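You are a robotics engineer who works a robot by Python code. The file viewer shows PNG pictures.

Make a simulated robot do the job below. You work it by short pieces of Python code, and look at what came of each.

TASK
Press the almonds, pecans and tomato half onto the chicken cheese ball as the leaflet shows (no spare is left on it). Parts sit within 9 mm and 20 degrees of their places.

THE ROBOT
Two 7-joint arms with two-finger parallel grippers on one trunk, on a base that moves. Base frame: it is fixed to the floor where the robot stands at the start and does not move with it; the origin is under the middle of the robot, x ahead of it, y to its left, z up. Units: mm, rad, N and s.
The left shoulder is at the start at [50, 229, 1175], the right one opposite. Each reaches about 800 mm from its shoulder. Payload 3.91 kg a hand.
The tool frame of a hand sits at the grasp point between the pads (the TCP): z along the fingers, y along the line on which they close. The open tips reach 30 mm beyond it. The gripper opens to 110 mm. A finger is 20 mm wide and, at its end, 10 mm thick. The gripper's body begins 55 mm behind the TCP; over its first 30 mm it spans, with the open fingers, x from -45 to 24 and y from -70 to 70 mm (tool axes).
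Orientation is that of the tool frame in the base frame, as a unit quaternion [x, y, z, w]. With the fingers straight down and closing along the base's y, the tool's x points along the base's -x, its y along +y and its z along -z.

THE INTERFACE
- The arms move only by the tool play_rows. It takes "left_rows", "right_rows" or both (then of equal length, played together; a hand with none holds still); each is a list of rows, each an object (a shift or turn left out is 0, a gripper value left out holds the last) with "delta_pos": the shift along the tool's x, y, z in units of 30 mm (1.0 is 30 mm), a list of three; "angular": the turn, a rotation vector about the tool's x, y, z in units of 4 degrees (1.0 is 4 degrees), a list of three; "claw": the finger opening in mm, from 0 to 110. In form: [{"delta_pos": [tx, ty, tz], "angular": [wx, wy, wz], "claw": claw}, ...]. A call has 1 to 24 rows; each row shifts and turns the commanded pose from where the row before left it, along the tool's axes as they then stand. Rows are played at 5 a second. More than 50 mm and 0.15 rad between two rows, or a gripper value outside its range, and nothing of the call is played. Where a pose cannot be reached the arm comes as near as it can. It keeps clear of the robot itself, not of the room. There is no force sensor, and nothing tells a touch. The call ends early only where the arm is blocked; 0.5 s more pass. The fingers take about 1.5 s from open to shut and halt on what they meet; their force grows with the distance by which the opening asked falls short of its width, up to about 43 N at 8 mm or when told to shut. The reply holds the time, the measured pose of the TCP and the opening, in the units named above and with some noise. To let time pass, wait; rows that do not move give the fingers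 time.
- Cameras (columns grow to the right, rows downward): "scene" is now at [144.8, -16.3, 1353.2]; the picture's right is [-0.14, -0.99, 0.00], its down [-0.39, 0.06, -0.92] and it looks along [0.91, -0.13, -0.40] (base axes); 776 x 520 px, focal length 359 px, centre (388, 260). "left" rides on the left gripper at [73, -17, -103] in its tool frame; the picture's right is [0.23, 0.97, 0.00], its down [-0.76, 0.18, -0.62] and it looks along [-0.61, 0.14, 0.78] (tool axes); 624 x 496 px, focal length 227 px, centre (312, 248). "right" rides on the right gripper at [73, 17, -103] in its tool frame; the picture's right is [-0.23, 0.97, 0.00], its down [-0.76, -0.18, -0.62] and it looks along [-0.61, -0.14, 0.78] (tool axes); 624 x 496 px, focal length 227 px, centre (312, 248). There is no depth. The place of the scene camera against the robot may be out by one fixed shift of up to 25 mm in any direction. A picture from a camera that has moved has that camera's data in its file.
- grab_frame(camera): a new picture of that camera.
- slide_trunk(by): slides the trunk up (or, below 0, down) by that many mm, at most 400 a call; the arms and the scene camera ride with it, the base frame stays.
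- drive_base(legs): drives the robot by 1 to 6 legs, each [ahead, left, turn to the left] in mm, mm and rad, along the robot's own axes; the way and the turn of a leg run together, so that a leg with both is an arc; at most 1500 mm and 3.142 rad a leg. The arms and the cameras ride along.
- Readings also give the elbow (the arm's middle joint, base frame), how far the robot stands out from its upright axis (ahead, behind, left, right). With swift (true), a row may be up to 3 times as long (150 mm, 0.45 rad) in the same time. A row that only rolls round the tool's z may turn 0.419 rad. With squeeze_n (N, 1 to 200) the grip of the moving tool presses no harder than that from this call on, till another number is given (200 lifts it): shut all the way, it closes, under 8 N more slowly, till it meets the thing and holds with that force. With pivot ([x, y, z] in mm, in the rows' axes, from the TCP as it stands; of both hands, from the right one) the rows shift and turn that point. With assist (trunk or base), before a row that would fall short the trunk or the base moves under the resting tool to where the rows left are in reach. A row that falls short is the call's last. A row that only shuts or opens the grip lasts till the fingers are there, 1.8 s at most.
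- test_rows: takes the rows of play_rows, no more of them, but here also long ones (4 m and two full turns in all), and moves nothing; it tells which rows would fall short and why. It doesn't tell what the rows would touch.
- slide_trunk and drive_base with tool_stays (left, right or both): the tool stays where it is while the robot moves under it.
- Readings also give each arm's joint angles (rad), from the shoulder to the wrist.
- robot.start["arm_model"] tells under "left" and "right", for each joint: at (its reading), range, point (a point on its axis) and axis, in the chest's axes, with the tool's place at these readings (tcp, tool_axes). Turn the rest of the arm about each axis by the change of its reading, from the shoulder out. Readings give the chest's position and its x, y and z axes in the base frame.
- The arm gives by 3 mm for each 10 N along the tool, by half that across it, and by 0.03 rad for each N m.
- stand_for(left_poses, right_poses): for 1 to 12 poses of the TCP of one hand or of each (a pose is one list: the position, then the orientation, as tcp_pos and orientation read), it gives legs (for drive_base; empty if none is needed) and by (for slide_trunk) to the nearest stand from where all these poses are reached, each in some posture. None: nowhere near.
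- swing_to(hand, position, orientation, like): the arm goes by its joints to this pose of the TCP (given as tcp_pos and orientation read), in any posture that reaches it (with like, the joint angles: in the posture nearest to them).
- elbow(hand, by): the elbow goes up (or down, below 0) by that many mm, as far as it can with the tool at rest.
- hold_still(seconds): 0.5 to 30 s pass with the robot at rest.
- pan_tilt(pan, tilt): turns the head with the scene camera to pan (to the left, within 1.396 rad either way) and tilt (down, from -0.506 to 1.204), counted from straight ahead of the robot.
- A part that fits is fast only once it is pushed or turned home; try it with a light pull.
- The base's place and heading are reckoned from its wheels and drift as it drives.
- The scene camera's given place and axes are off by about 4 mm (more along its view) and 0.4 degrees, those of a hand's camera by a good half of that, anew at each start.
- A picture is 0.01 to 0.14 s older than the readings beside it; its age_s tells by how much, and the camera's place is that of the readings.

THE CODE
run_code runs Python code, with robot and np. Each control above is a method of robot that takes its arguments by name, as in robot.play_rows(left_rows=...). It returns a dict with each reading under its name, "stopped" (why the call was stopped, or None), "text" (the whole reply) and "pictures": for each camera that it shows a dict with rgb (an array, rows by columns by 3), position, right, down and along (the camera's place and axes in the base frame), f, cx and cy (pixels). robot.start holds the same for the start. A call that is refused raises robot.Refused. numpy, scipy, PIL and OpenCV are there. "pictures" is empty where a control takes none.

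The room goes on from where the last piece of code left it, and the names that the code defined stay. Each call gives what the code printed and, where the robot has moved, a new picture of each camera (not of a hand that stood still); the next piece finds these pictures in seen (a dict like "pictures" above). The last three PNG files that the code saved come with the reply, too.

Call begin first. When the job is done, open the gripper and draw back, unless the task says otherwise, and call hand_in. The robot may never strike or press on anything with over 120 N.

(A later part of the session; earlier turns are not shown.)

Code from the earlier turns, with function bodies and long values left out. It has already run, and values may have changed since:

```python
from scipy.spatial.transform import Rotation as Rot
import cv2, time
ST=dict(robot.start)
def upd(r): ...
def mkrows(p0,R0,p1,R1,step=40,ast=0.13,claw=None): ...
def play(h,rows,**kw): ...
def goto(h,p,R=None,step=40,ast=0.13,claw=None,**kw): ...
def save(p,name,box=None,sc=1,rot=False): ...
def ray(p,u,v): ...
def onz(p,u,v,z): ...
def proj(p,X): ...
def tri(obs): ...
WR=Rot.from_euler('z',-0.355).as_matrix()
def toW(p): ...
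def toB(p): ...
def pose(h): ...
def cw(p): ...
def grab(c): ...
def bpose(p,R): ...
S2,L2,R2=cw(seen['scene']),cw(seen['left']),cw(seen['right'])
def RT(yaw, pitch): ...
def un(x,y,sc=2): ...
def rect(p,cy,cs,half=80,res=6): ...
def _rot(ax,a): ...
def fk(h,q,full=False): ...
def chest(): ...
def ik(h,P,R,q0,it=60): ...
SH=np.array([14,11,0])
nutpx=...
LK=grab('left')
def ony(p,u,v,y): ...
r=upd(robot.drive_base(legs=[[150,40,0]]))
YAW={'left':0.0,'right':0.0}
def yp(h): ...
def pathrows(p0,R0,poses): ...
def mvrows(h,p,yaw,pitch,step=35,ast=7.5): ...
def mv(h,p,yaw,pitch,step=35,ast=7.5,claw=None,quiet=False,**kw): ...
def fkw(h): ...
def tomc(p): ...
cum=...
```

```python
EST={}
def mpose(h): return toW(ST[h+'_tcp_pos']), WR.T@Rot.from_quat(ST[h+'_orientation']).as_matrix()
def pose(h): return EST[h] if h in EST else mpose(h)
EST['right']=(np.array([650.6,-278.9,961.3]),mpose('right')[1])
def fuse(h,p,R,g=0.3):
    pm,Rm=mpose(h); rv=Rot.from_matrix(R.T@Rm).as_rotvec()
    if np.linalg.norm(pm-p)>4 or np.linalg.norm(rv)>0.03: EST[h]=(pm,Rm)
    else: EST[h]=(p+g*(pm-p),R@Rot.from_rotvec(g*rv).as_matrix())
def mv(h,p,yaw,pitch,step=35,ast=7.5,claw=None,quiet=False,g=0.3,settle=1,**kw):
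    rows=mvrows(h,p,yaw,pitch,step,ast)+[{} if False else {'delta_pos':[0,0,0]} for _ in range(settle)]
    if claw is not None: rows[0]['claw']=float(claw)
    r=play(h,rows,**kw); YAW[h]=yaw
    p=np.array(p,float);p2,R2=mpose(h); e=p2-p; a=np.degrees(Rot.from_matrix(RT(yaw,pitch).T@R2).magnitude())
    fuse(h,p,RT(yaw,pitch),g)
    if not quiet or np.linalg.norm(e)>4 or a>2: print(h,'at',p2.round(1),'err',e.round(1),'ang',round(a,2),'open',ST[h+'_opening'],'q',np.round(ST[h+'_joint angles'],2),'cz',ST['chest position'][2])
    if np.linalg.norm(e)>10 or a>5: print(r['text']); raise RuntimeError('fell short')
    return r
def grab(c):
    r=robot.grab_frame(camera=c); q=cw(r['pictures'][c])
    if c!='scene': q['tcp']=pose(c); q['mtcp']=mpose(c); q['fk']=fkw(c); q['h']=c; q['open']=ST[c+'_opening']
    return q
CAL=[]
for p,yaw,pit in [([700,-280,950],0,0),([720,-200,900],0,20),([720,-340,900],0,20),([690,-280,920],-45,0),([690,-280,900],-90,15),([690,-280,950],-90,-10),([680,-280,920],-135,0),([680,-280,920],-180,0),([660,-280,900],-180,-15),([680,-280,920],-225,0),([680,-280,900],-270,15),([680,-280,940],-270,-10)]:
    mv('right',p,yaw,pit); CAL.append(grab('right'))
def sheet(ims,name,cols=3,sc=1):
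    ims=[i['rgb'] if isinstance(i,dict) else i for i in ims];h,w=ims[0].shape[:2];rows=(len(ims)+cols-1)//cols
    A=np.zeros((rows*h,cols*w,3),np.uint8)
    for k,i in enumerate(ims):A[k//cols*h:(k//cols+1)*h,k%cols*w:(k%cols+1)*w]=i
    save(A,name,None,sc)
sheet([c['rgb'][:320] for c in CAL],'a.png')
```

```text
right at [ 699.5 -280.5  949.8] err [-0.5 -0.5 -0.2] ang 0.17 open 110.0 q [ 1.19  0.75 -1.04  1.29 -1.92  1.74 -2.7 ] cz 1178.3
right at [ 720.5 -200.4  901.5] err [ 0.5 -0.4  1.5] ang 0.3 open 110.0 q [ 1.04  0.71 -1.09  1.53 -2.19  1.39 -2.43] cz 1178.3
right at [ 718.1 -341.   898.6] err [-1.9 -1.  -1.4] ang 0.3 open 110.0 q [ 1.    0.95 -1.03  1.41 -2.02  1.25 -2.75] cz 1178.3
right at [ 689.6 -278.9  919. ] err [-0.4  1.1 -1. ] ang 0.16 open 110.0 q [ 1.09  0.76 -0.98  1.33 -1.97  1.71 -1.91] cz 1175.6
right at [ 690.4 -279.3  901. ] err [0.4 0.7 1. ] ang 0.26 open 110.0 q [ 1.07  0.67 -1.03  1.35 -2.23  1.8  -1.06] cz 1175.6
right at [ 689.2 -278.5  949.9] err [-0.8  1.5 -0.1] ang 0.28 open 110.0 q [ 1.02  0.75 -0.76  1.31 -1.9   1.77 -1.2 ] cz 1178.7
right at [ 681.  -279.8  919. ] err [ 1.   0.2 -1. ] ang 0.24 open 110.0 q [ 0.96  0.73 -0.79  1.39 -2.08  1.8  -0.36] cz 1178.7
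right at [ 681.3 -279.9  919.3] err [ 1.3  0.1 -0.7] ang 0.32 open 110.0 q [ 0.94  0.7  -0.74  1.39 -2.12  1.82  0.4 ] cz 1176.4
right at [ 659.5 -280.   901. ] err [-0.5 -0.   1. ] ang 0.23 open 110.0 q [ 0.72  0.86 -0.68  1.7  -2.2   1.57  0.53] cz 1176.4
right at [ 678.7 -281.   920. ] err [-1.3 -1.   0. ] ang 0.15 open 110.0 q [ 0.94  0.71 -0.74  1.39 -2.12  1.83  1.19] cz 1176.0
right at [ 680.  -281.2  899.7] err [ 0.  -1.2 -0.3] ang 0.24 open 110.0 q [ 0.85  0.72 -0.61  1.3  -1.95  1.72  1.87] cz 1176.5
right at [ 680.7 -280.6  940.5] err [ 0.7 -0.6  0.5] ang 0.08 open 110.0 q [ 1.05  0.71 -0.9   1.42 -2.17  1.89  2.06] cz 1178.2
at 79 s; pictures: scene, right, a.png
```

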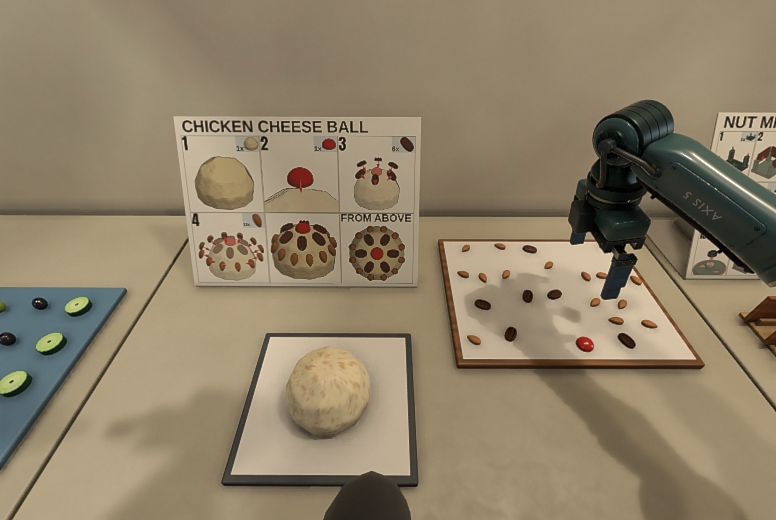

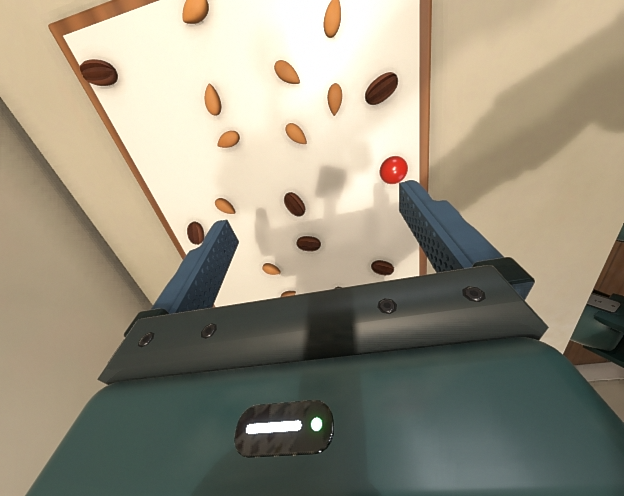

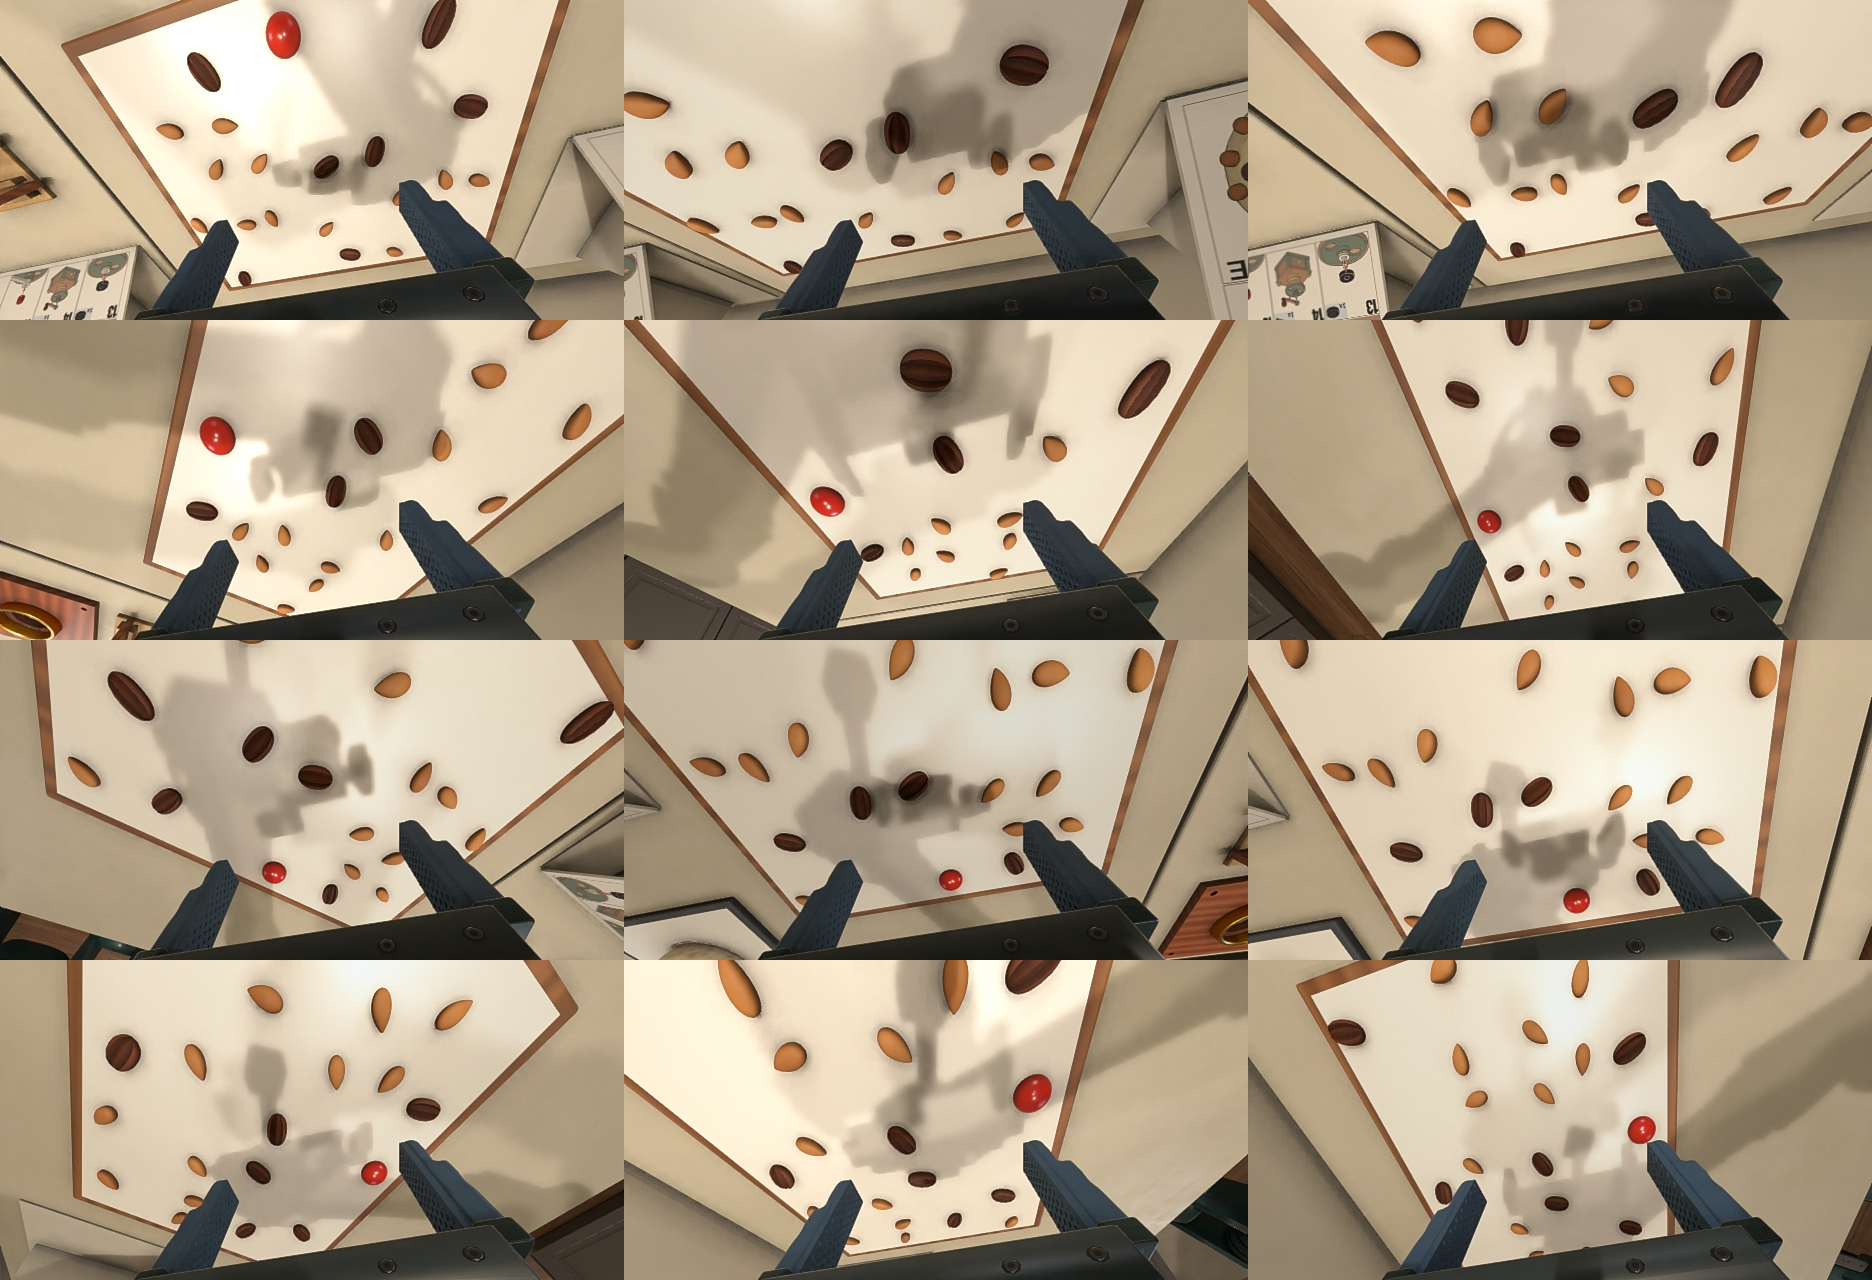

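```python
from scipy.optimize import least_squares
def nutmask(rgb):
    im=cv2.GaussianBlur(rgb.astype(np.float32),(0,0),0.6); r,g,b=im[...,0],im[...,1],im[...,2]
    m=((r-g)/(r+8)>0.21)&(r>b)
    m=cv2.morphologyEx(m.astype(np.uint8),cv2.MORPH_CLOSE,np.ones((3,3),np.uint8))
    return m
def blobs(p,amin=30):
    m=nutmask(p['rgb']); cs,_=cv2.findContours(m,cv2.RETR_EXTERNAL,cv2.CHAIN_APPROX_NONE); out=[]
    for c in cs:
        hull=cv2.convexHull(c); A=cv2.contourArea(hull)
        if A<amin or cv2.contourArea(c)<0.8*A: continue
        x,y,w,h=cv2.boundingRect(c)
        if x<2 or y<2 or x+w>m.shape[1]-2 or y+h>m.shape[0]-2: continue
        M=cv2.moments(hull); out.append(dict(c=np.array([M['m10'],M['m01']])/M['m00'],A=A,cont=c[:,0,:].astype(float),hull=hull[:,0,:].astype(float)))
    return out
NOM={}
for h,ps in(('right',CAL),):
    t=np.mean([c['tcp'][1].T@(c['position']-c['tcp'][0]) for c in ps],0)
    Rm=Rot.from_matrix([c['tcp'][1].T@np.stack([c['right'],c['down'],c['along']],1) for c in ps]).mean().as_matrix()
    NOM[h]=(t,Rm);print(t,Rm.T)
MNT=dict(NOM); INT={'right':[227.1,311.5,247.5,0.0],'left':[227.1,311.5,247.5,0.0]}
def cam(p,mnt=None,intr=None,tcp=None):
    t,Rm=mnt or MNT[p['h']]; P,R=tcp or p['tcp']; q=dict(p); Rc=R@Rm
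    q['position']=P+R@t; q['right'],q['down'],q['along']=Rc.T
    q['f'],q['cx'],q['cy']=(intr or INT[p['h']])[:3]; return q
names=['T']+['P%d'%i for i in range(7)]+['A%d'%i for i in range(14)]
LM=np.array([onz(S2,*nutpx['T'],818)-SH]+[onz(S2,u,v,817)-SH for k in 'PA' for u,v in nutpx[k]])
fingR=np.zeros((496,624),np.uint8)
cv2.fillPoly(fingR,[np.array([[215,216],[232,216],[243,240],[215,310],[440,270],[396,210],[396,178],[420,176],[470,205],[510,255],[624,300],[624,496],[0,496],[100,370],[150,300],[190,245]])],1)
OBS=[]
for i,c in enumerate(CAL):
    B=blobs(c); uv=proj(cam(c),LM)
    for b in B:
        if fingR[b['cont'][:,1].astype(int),b['cont'][:,0].astype(int)].any(): continue
        X=onz(cam(c),*b['c'],817); d=np.linalg.norm(LM[:,:2]-X[:2],axis=1);j=d.argmin()
        if d[j]<16: OBS.append((i,j,b))
print(len(OBS))
def unpack(x):
    mnt=(NOM['right'][0]+x[:3],NOM['right'][1]@Rot.from_rotvec(x[3:6]).as_matrix()); intr=[227.1+x[6],311.5,247.5]
    L=x[7:7+66].reshape(-1,3); D=x[73:].reshape(-1,6); return mnt,intr,L,D
def res(x):
    mnt,intr,L,D=unpack(x)
    cs=[cam(c,mnt,intr,(c['tcp'][0]+D[i,:3],c['tcp'][1]@Rot.from_rotvec(D[i,3:]).as_matrix())) for i,c in enumerate(CAL)]
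    r=[(proj(cs[i],L[j])-b['c'])/0.4 for i,j,b in OBS]
    return np.r_[np.concatenate(r),D[:,:3].ravel()/0.5,D[:,3:].ravel()/0.003,x[:3]/3,x[3:6]/0.006,x[6]/1.0,((L-LM)/50).ravel()]
x0=np.r_[np.zeros(7),LM.ravel(),np.zeros(6*len(CAL))]
sol=least_squares(res,x0,loss='soft_l1',x_scale='jac')
mnt,intr,L,D=unpack(sol.x); print(sol.x[:3],np.degrees(sol.x[3:6]),sol.x[6]); print(np.c_[D[:,:3],np.degrees(D[:,3:])])
rr=res(sol.x)[:2*len(OBS)]*0.4; print('rms',np.sqrt((rr**2).mean()),np.median(abs(rr)))
for n,l,j in zip(names,L,range(22)): print(n,l.round(1),sum(o[1]==j for o in OBS))
```

```text
[  73.133   17.081 -103.075] [[-0.228  0.974 -0.001]
 [-0.762 -0.178 -0.623]
 [-0.606 -0.141  0.783]]
73
[-0.114 -0.331  1.52 ] [ 0.03   0.127 -0.005] -0.626807040959768
[[-0.054 -0.018 -0.065  0.01   0.006 -0.03 ]
 [ 0.427 -0.05   0.585  0.011 -0.029  0.156]
 [-0.047 -0.083 -0.429 -0.078  0.014 -0.096]
 [-0.005  0.185 -0.058  0.046  0.062  0.026]
 [ 0.089  0.122  0.122 -0.021 -0.01  -0.016]
 [ 0.03   0.442 -0.138  0.002  0.056 -0.074]
 [-0.099  0.026 -0.351 -0.035 -0.099  0.02 ]
 [-0.333 -0.042  0.188 -0.035 -0.01  -0.034]
 [-0.172 -0.149  0.397 -0.05  -0.023 -0.019]
 [-0.328 -0.144  0.123  0.002  0.035 -0.095]
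 [ 0.19  -0.223 -0.176  0.02   0.036  0.138]
 [ 0.39   0.016 -0.073  0.115 -0.049  0.045]]
rms 0.2308269966105963 0.09577636831825487
T [ 602.9 -279.8  817.8] 6
P0 [ 684.2 -133.1  818.5] 7
P1 [ 703.8 -217.4  818.1] 12
P2 [ 718.1 -281.4  817. ] 0
P3 [ 622.7 -166.7  818.7] 5
P4 [ 609.5 -349.6  817.4] 4
P5 [ 843.5 -271.8  817. ] 0
P6 [ 856.4 -434.4  817. ] 0
A0 [ 613.4 -107.7  821.9] 1
A1 [ 758.  -111.5  819.3] 4
A2 [ 749.8 -146.1  818.5] 8
A3 [ 758.5 -192.   818.8] 9
A4 [ 798.6 -297.1  817. ] 0
A5 [ 832.4 -127.1  819. ] 2
A6 [ 838.8 -199.3  818.7] 4
A7 [ 753.4 -372.8  820.5] 5
A8 [ 767.9 -394.3  817. ] 0
A9 [ 753.2 -452.2  817. ] 0
A10 [ 689.2 -332.3  818.4] 5
A11 [ 694.9 -396.9  817. ] 0
A12 [ 650.1 -354.1  811.7] 1
A13 [ 648.2 -420.4  817. ] 0
at 79 s; pictures: none, as the robot has not moved
```

```python
MNT['right']=mnt; INT['right']=intr
good=[0,1,2,4,5,9,10,11,14,18]
allpx=np.array([nutpx['T']]+nutpx['P']+nutpx['A'],float)
def scam(p,x):
    q=dict(p);Rc=np.stack([p['right'],p['down'],p['along']],1)@Rot.from_rotvec(x[3:6]).as_matrix()
    q['position']=p['position']+x[:3];q['right'],q['down'],q['along']=Rc.T;return q
s=least_squares(lambda x:np.r_[(proj(scam(S2,x),L[good])-allpx[good]).ravel(),x[:3]/25,x[3:]/0.01],np.zeros(6));print(s.x,abs(s.fun).max())
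LM=np.array([onz(scam(S2,s.x),u,v,818.5) for u,v in allpx])
def assoc():
    global OBS
    OBS=[]
    for i,c in enumerate(CAL):
        for b in blobs(c):
            if fingR[b['cont'][:,1].astype(int),b['cont'][:,0].astype(int)].any(): continue
            X=onz(cam(c),*b['c'],818.5); d=np.linalg.norm(LM[:,:2]-X[:2],axis=1);j=d.argmin()
            if d[j]<10: OBS.append((i,j,b))
assoc();print(len(OBS))
x0=np.r_[np.zeros(7),LM.ravel(),np.zeros(6*len(CAL))]
sol=least_squares(res,x0,loss='soft_l1',x_scale='jac')
mnt,intr,L,D=unpack(sol.x); print(sol.x[:3],np.degrees(sol.x[3:6]),sol.x[6]); print(np.c_[D[:,:3],np.degrees(D[:,3:])])
rr=res(sol.x)[:2*len(OBS)]*0.4; print('rms',np.sqrt((rr**2).mean()),np.median(abs(rr)))
for n,l,j in zip(names,L,range(22)): print(n,l.round(1),sum(o[1]==j for o in OBS))
MNT['right']=mnt; INT['right']=intr; LM=L.copy()
for i,c in enumerate(CAL): c['tcp0']=c['tcp']; c['tcp']=(c['tcp'][0]+D[i,:3],c['tcp'][1]@Rot.from_rotvec(D[i,3:]).as_matrix())
m=nutmask(CAL[7]['rgb']); im=CAL[7]['rgb'].copy(); big=cv2.resize(im[:280],None,fx=3,fy=3,interpolation=cv2.INTER_CUBIC)
for b in blobs(CAL[7]): cv2.polylines(big,[(b['cont']*3+1).astype(np.int32)],True,(0,255,0),1)
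save(big,'a.png')
```

```text
[ -0.408  -3.273 -14.214  -0.001   0.004   0.005] 0.7860261035019676
155
[ 0.702 -0.383  1.894] [-0.096  0.216 -0.099] -0.3255975002284369
[[-0.009 -0.    -0.239 -0.026 -0.028 -0.056]
 [ 0.456  0.064  0.72  -0.056  0.134  0.108]
 [-0.444 -0.05  -0.552 -0.11  -0.024  0.075]
 [ 0.047  0.022  0.032 -0.005  0.06   0.032]
 [ 0.15  -0.023  0.123  0.075 -0.227  0.097]
 [-0.002  0.424  0.085 -0.014  0.032 -0.058]
 [-0.159  0.005 -0.278 -0.056 -0.128  0.036]
 [-0.083 -0.049  0.029 -0.03  -0.003 -0.19 ]
 [-0.172 -0.024  0.32  -0.036 -0.057 -0.109]
 [-0.316 -0.173  0.051  0.062  0.076 -0.206]
 [ 0.137 -0.02  -0.086  0.056  0.11   0.123]
 [ 0.486 -0.088 -0.081  0.148 -0.048 -0.   ]]
rms 0.22751301886490458 0.1042559558157734
T [ 603.  -279.9  817.6] 9
P0 [ 683.9 -132.9  817.8] 7
P1 [ 703.7 -217.4  817.6] 12
P2 [ 707.6 -266.6  817.6] 12
P3 [ 622.4 -166.7  818.1] 5
P4 [ 609.9 -349.1  818. ] 8
P5 [ 830.6 -257.   817.3] 6
P6 [ 842.7 -417.3  818.5] 0
A0 [ 611.3 -105.9  818.5] 1
A1 [ 757.6 -111.1  818.6] 5
A2 [ 749.6 -145.8  818. ] 8
A3 [ 758.4 -191.7  818.2] 9
A4 [ 782.8 -280.9  818.5] 10
A5 [ 832.7 -126.5  818.3] 3
A6 [ 838.6 -198.9  818.6] 4
A7 [ 752.8 -341.2  818.3] 11
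A8 [ 754.5 -373.   818.5] 10
A9 [ 742.9 -433.9  818.5] 0
A10 [ 689.2 -332.   818.5] 12
A11 [ 685.2 -377.6  818.6] 10
A12 [ 649.5 -351.   819.1] 7
A13 [ 642.5 -401.2  819. ] 6
at 79 s; pictures: a.png
```

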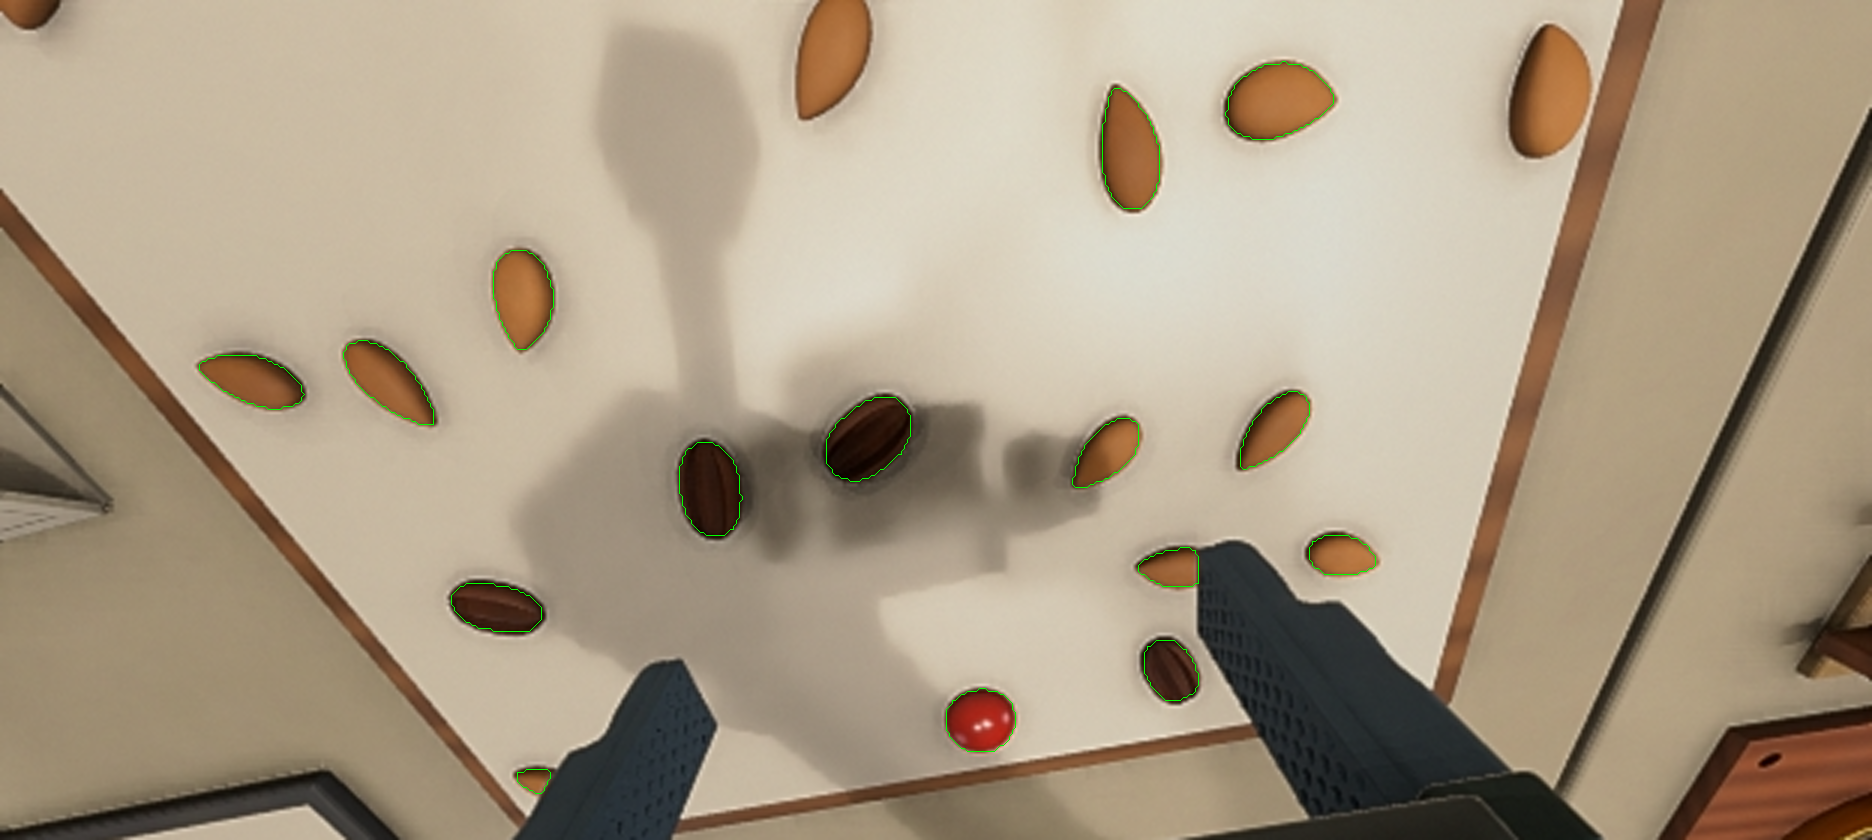

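```python
def zoom(p,c,half=30,sc=8,pts=None,lines=None,rot=False):
    x0,y0=int(c[0])-half,int(c[1])-half
    M=np.array([[1/sc,0,x0+0.5/sc-0.5],[0,1/sc,y0+0.5/sc-0.5]])
    im=cv2.warpAffine(p['rgb'],M,(2*half*sc,2*half*sc),flags=cv2.INTER_CUBIC|cv2.WARP_INVERSE_MAP)
    f=lambda uv:((np.array(uv)-[x0,y0]+0.5)*sc-0.5)
    if pts is not None:
        for uv in pts: cv2.drawMarker(im,tuple(np.round(f(uv)).astype(int)),(0,255,0),cv2.MARKER_CROSS,9,1)
    if lines is not None:
        for l in lines: cv2.polylines(im,[np.round(f(l)).astype(np.int32)],False,(0,255,255),1)
    return im[::-1,::-1].copy() if rot else im
def fingerlines(p,w=None):
    c=cam(p);P,R=p['tcp'];w=p['open'] if w is None else w;out=[]
    for s in(-1,1):
        for l in([[-10,s*w/2,0],[-10,s*w/2,30],[10,s*w/2,30],[10,s*w/2,0]],[[10,s*w/2,30],[10,s*(w/2+10),30],[10,s*(w/2+10),15]]):
            out.append(proj(c,P+np.array(l)@R.T))
    return out
p=CAL[8]
ims=[zoom(p,(228,238),30,8,lines=fingerlines(p)),zoom(p,(412,200),30,8,lines=fingerlines(p))]
mv('right',[680,-280,940],-180,0,claw=26)
play('right',[{'claw':26}]);p26=grab('right');ims.append(zoom(p26,(310,212),30,8,lines=fingerlines(p26)))
ims.append(zoom(p26,(310,212),30,8))
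sheet(ims,'a.png',2,1.3)
# tray inner corners
cor={'FR':[(0,77,58),(3,151,239),(4,254,277),(9,560,53)],'BR':[(0,230,288),(11,63,36)],'FL':[(6,58,151),(10,410,266)],'BL':[(9,82,235),(10,227,292)]}
ims=[]
for k,v in cor.items():
    ob=[]
    for i,u,w in v:
        g=cv2.cvtColor(CAL[i]['rgb'],cv2.COLOR_RGB2BGR)[...,0].astype(np.float32)
        c=cv2.cornerSubPix(g,np.array([[[u,w]]],np.float32),(4,4),(-1,-1),(3,40,0.01))[0,0]
        ob.append((cam(CAL[i]),*c)); ims.append(zoom(CAL[i],c,15,8,pts=[c]))
    print(k,tri(ob))
sheet(ims,'b.png',5)
```

```text
right at [ 678.9 -280.5  940.4] err [-1.1 -0.5  0.4] ang 0.53 open 26.4 q [ 1.15  0.81 -1.06  1.4  -1.89  1.71  0.49] cz 1176.0
FR (array([ 579.668, -440.754,  818.402]), [0.8, 0.2, 0.5, 0.2])
BR (array([ 854.949, -440.631,  819.231]), [0.8, 0.8])
FL (array([580.464, -86.032, 818.037]), [0.1, 0.1])
BL (array([856.559, -83.767, 816.569]), [0.2, 0.2])
at 82 s; pictures: scene, right, a.png, b.png
```

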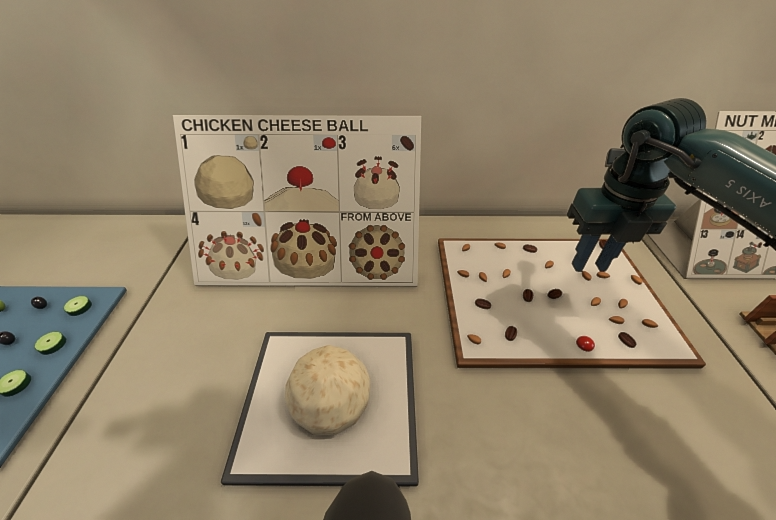

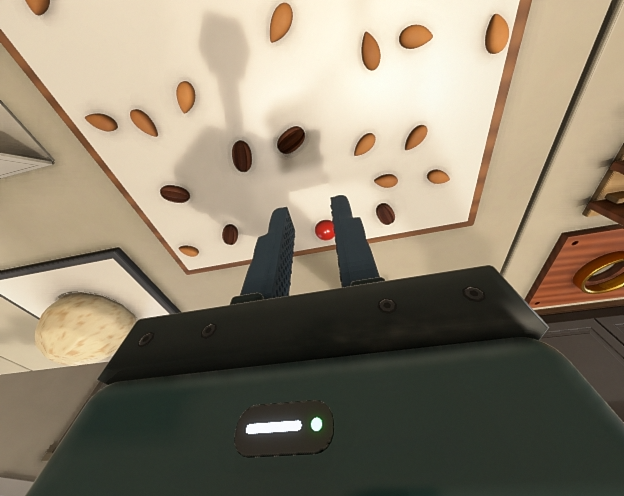

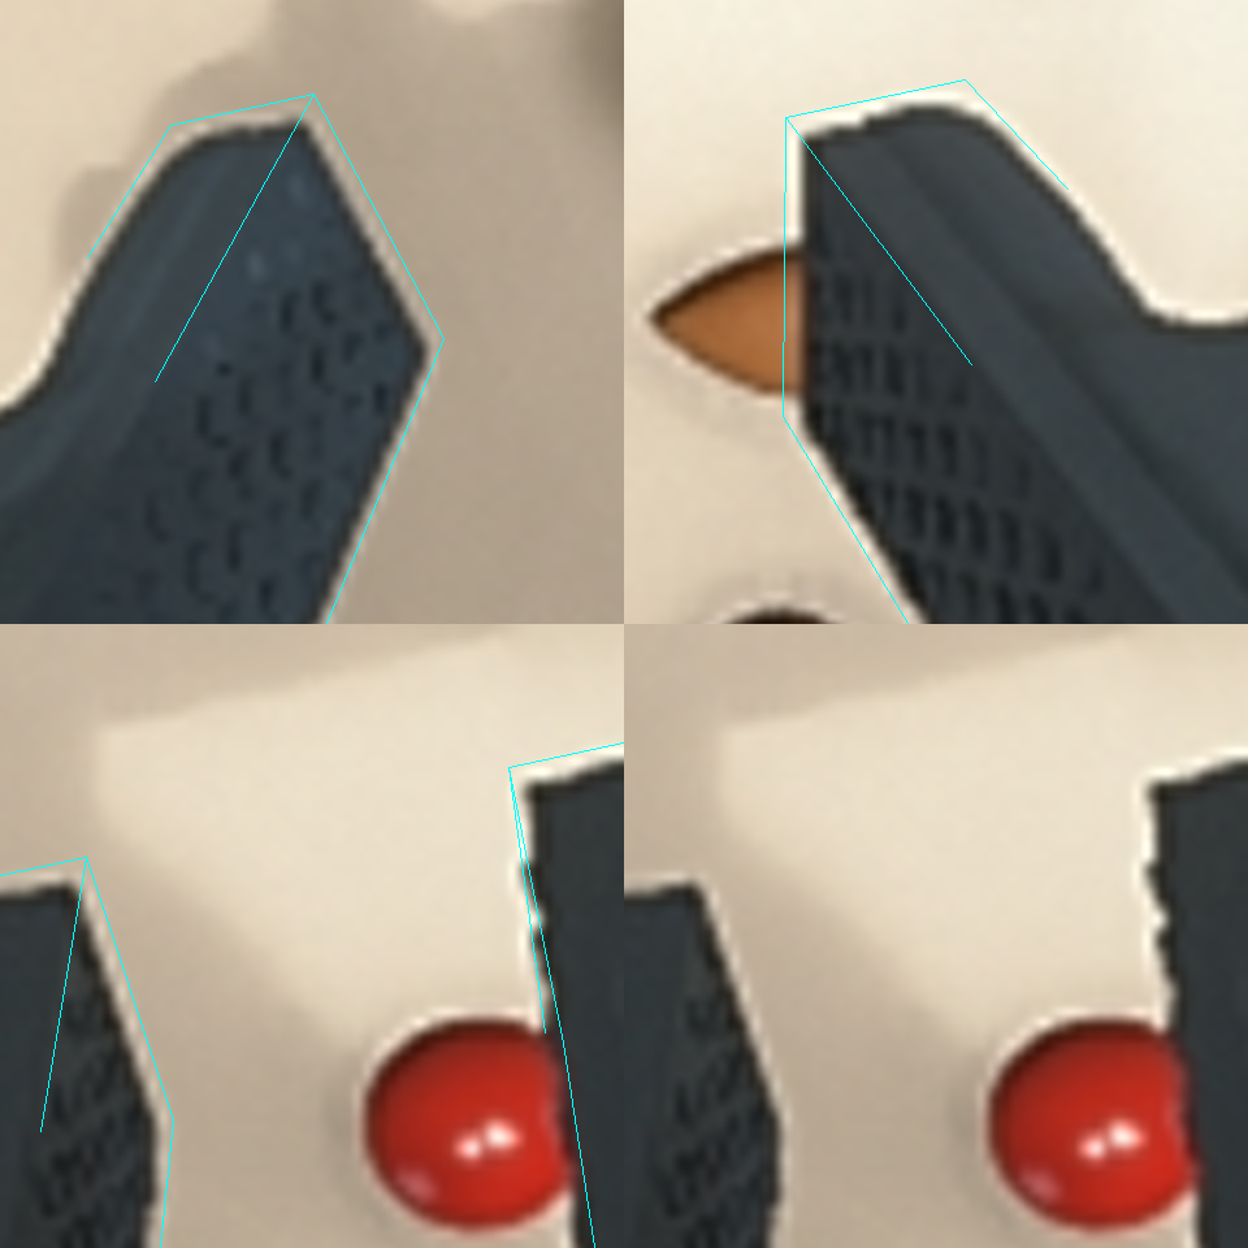

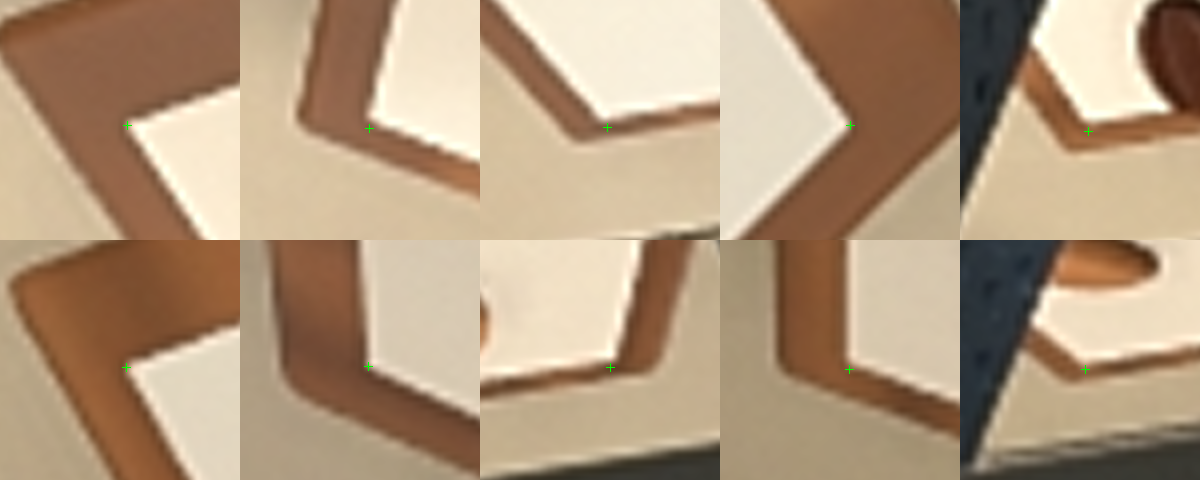

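```python
mv('right',[600,-280,940],-90,0,claw=110)
mv('right',[600,-280,920],0,10)
mv('right',[590,-280,875],0,40); V1=grab('right')
mv('right',[640,-150,875],0,40); V2=grab('right')
mv('right',[640,-380,875],0,40); V3=grab('right')
save(V1,'a.png',(100,0,520,260),4,True);save(V2,'b.png',(100,0,520,260),4,True);save(V3,'c.png',(100,0,520,260),4,True)
```

```text
right at [ 601.7 -279.   940.1] err [1.7 1.  0.1] ang 0.37 open 110.0 q [ 1.11  1.04 -1.12  1.77 -1.78  1.66 -0.9 ] cz 1176.0
right at [ 599.9 -279.2  920.7] err [-0.1  0.8  0.7] ang 0.24 open 110.0 q [ 1.09  1.14 -1.21  1.91 -1.9   1.43 -2.41] cz 1176.0
right at [ 590.5 -280.2  875.8] err [ 0.5 -0.2  0.8] ang 0.08 open 110.0 q [ 0.79  1.32 -1.28  2.15 -2.66  0.91 -1.96] cz 1176.0
right at [ 639.7 -149.3  874.2] err [-0.3  0.7 -0.8] ang 0.2 open 110.0 q [ 0.9   0.85 -1.31  2.02 -2.73  1.25 -1.89] cz 1177.0
right at [ 640.2 -380.7  875.6] err [ 0.2 -0.7  0.6] ang 0.06 open 110.0 q [ 0.86  1.38 -1.28  1.83 -2.33  0.64 -2.34] cz 1177.0
at 93 s; pictures: scene, right, a.png, b.png, c.png
```

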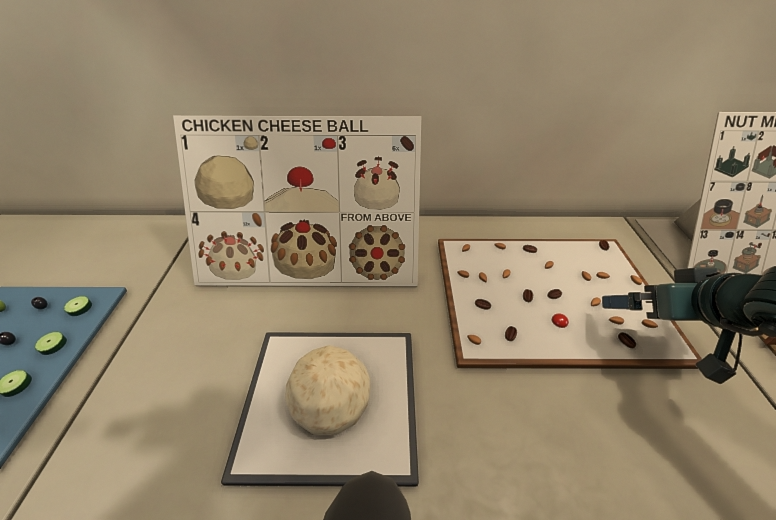

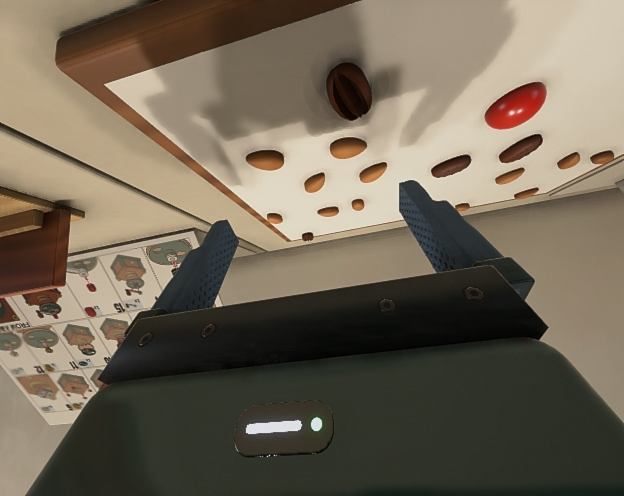

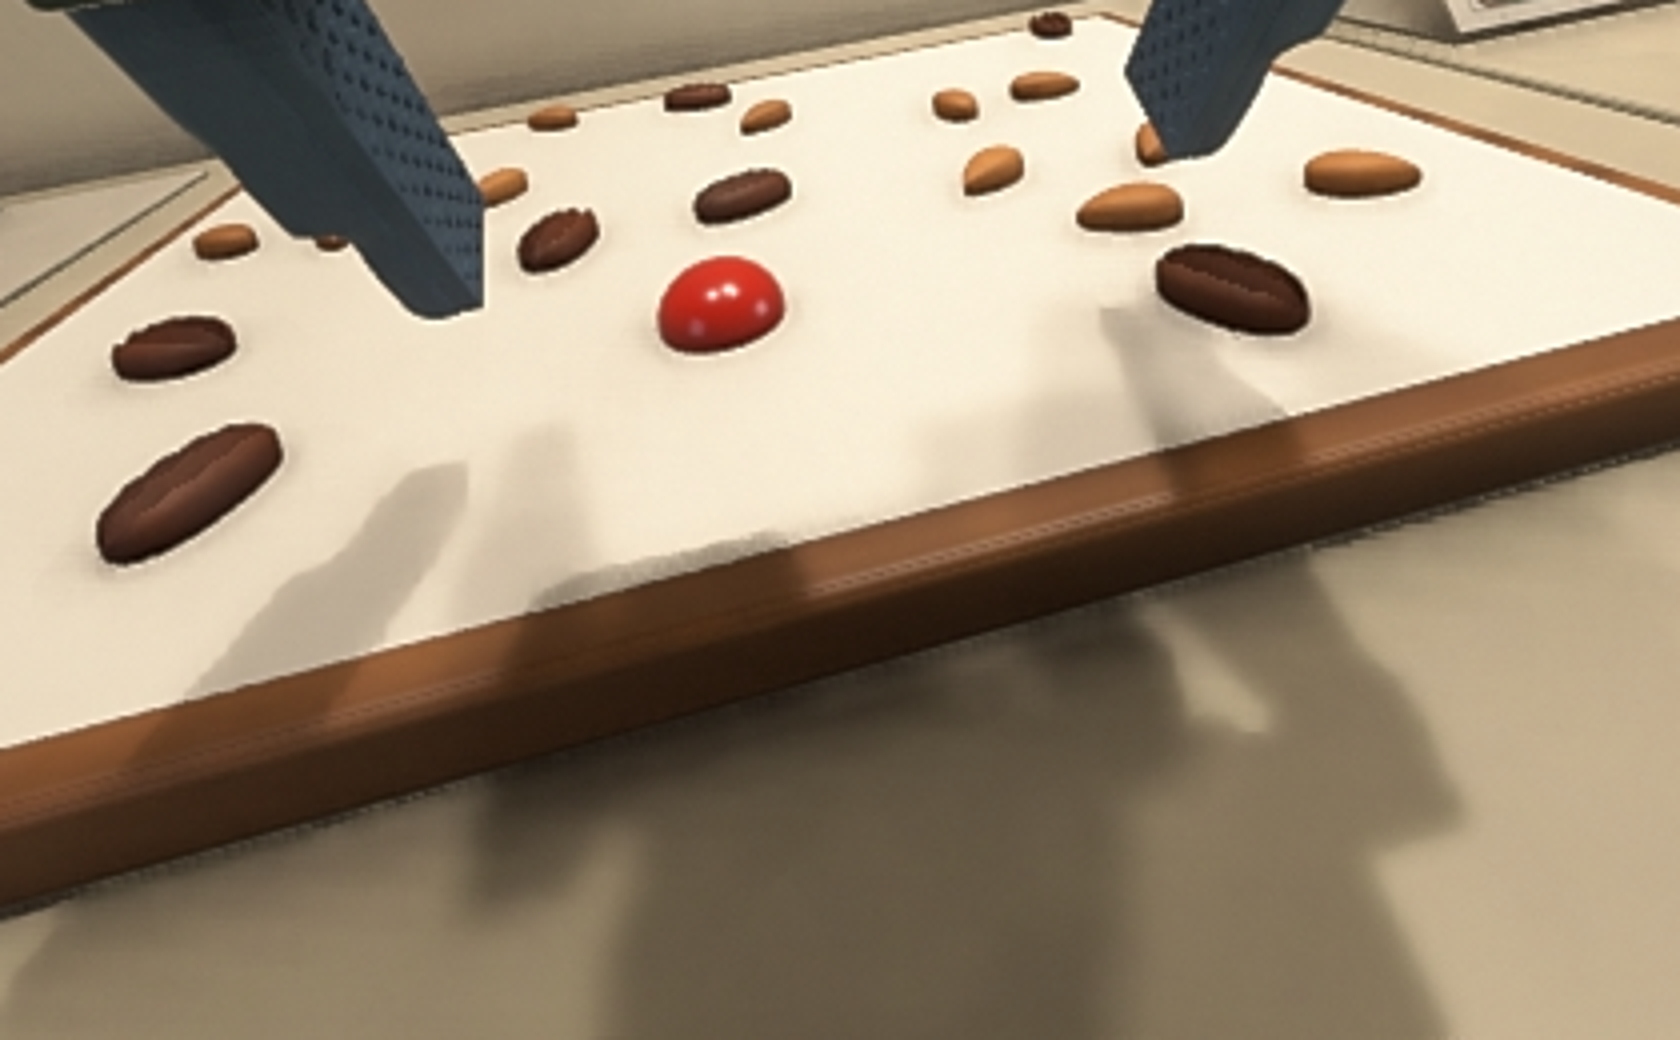

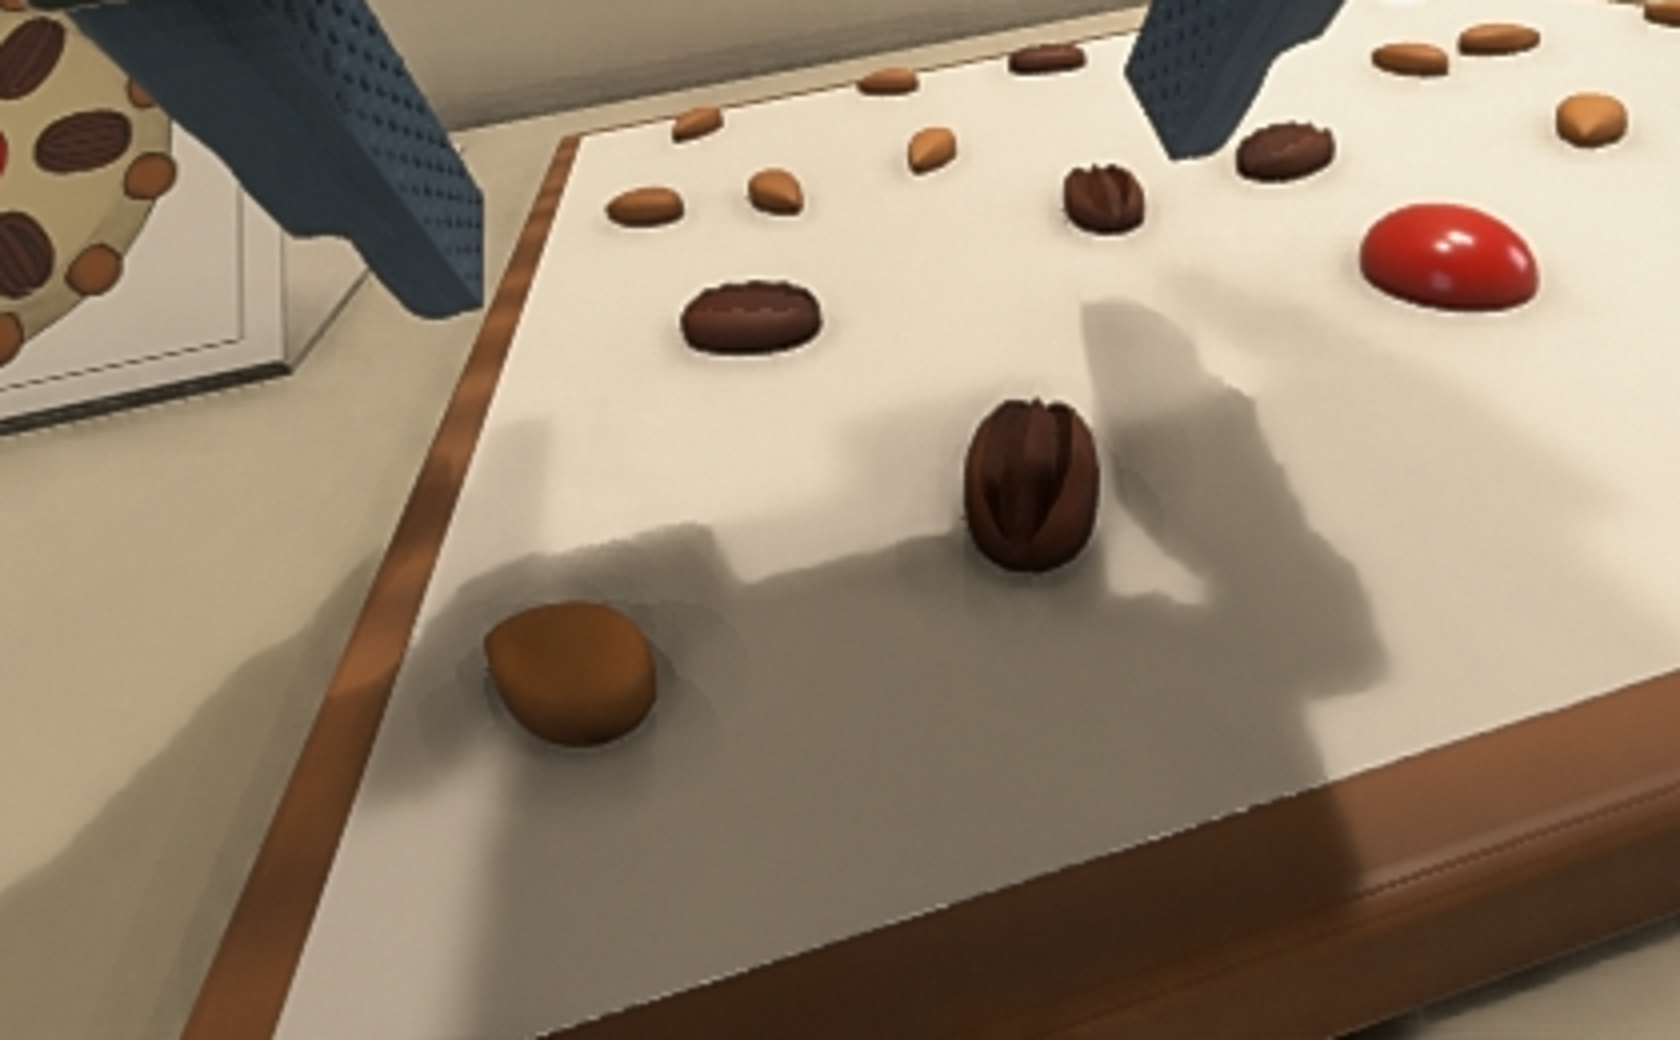

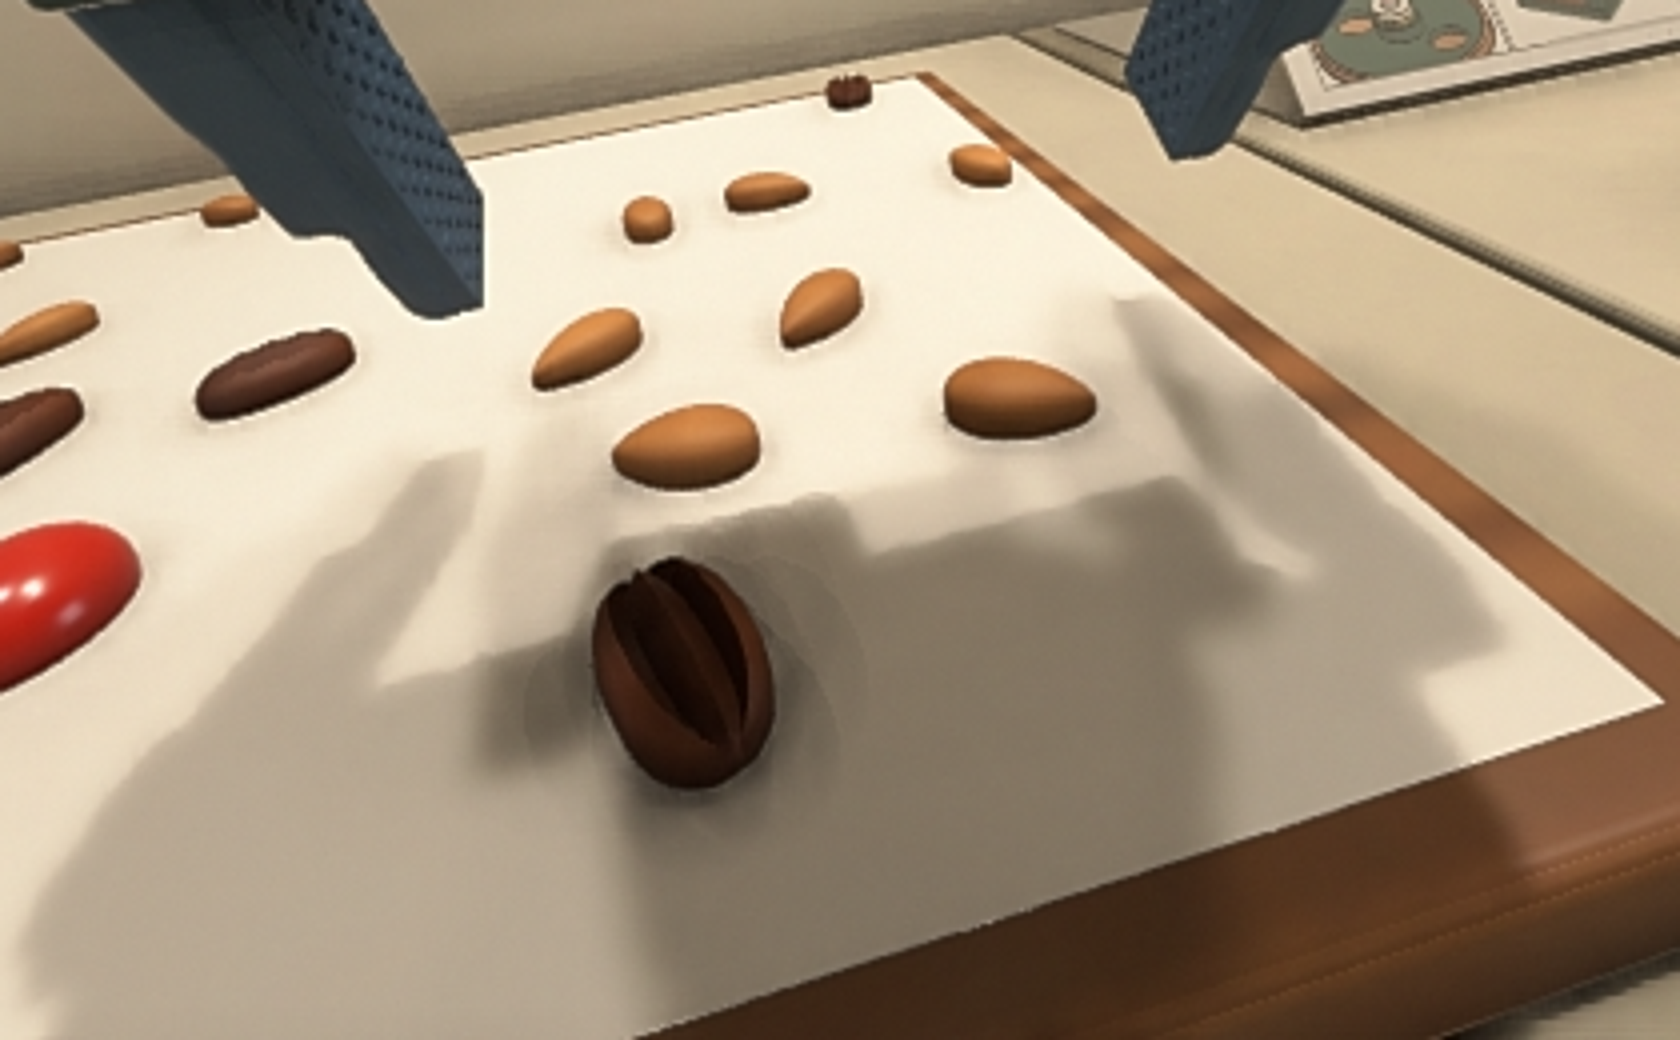

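```python
for V in (V1,V2,V3):
    for b in blobs(V):
        if fingR[b['cont'][:,1].astype(int),b['cont'][:,0].astype(int)].any(): continue
        uv=proj(cam(V),LM); d=np.linalg.norm(uv-b['c'],axis=1); j=d.argmin()
        print(names[j],(b['c']-uv[j]).round(1),end='; ')
    print()
def u4(x,y): return (520-x/4-0.5,260-y/4-0.5)
print('tomato',tri([(cam(V1),*u4(721,305)),(cam(V2),*u4(1449,258))]))
print('FR',tri([(cam(V3),*u4(1665,703)),(cam(CAL[9]),560,53),(cam(CAL[0]),77.5,58)]))
print('BL',tri([(cam(V2),*u4(582,136)),(cam(CAL[9]),82,234.5)]))
print('BR',tri([(cam(V3),*u4(917,80)),(cam(CAL[11]),63,36)]))
print('P4',tri([(cam(V3),*u4(684,673)),(cam(V1),*u4(1232,289)),(cam(CAL[9]),423,149)]))
```

```text
A13 [-108.9   99.4]; A13 [-108.7   79.4]; P6 [ 1.1 -0.6]; P0 [111.4  67. ]; A8 [-0.7 -0.3]; P5 [-0.4  0.5]; A7 [-1.  -0.6]; A6 [-0.1 -0.1]; A4 [-0.1 -0.4]; P0 [102.5  52.4]; A10 [-0.7 -0.7]; A13 [-2.2 -1.2]; A0 [  5.4 109.7]; P2 [-0.1 -0.1]; A12 [-0.8 -1.5]; A0 [ -8.6 102.1]; P1 [ 0.4 -0.7]; A0 [ 6.9 81.1]; P4 [-1.9 -1.2]; P2 [  5.6 -27.4]; P0 [ 0.5 -1. ]; P3 [ 2.3 -2.8]; 
A1 [182.8  50.1]; A9 [2.8 0.4]; A8 [0.6 0.8]; P5 [0.1 1.3]; A7 [0.3 0.6]; A1 [206.7  36. ]; A6 [0.6 0.7]; A11 [1.3 0.6]; A1 [187.7  32.2]; A5 [0.5 0.6]; A10 [1.  0.4]; A3 [0.5 0.6]; A1 [223.2  13.8]; A12 [ 1.  -0.1]; A1 [173.8  10.8]; A2 [0.9 0.7]; A1 [206.8   5.1]; A1 [1.  0.4]; P1 [0.5 0.6]; A1 [227.1 -10.5]; A1 [159.2 -11.5]; A1 [138.9 -15.4]; P2 [-40.3 -25.7]; A1 [193.1 -18.1]; P0 [0.3 1. ]; A0 [196.7  85. ]; A0 [144.2  82.4]; A0 [172.9  76.6]; P3 [ 1.1 -1.4]; A0 [-0.1 -0.6]; 
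A9 [-162.3  113.5]; A9 [-181.6   92.3]; A9 [-180.8   68. ]; P6 [ 2.5 -0.7]; A8 [ 0.  -0.1]; A7 [ 0.3 -0.3]; A5 [1.7 0.1]; A11 [ 0.7 -1. ]; A3 [ 2.2 -0.5]; A10 [ 1.4 -1.1]; P2 [ 2.2 -0.2]; A2 [ 2.  -0.2]; A1 [2.  0.1]; A13 [-1.1 -2. ]; A12 [ 0.8 -2.2]; P1 [ 3.1 -0.6]; P1 [ -1.2 -43. ]; P4 [ 0.7 -4.4]; 
tomato (array([ 650.565, -257.508,  816.719]), [1.3, 1.3])
FR (array([ 578.487, -443.139,  814.525]), [0.6, 0.6, 1.1])
BL (array([858.025, -83.392, 814.781]), [1.0, 1.0])
BR (array([ 858.521, -443.348,  813.405]), [0.3, 0.3])
P4 (array([ 609.023, -349.165,  817.168]), [0.5, 0.8, 0.5])
at 93 s; pictures: none, as the robot has not moved
```

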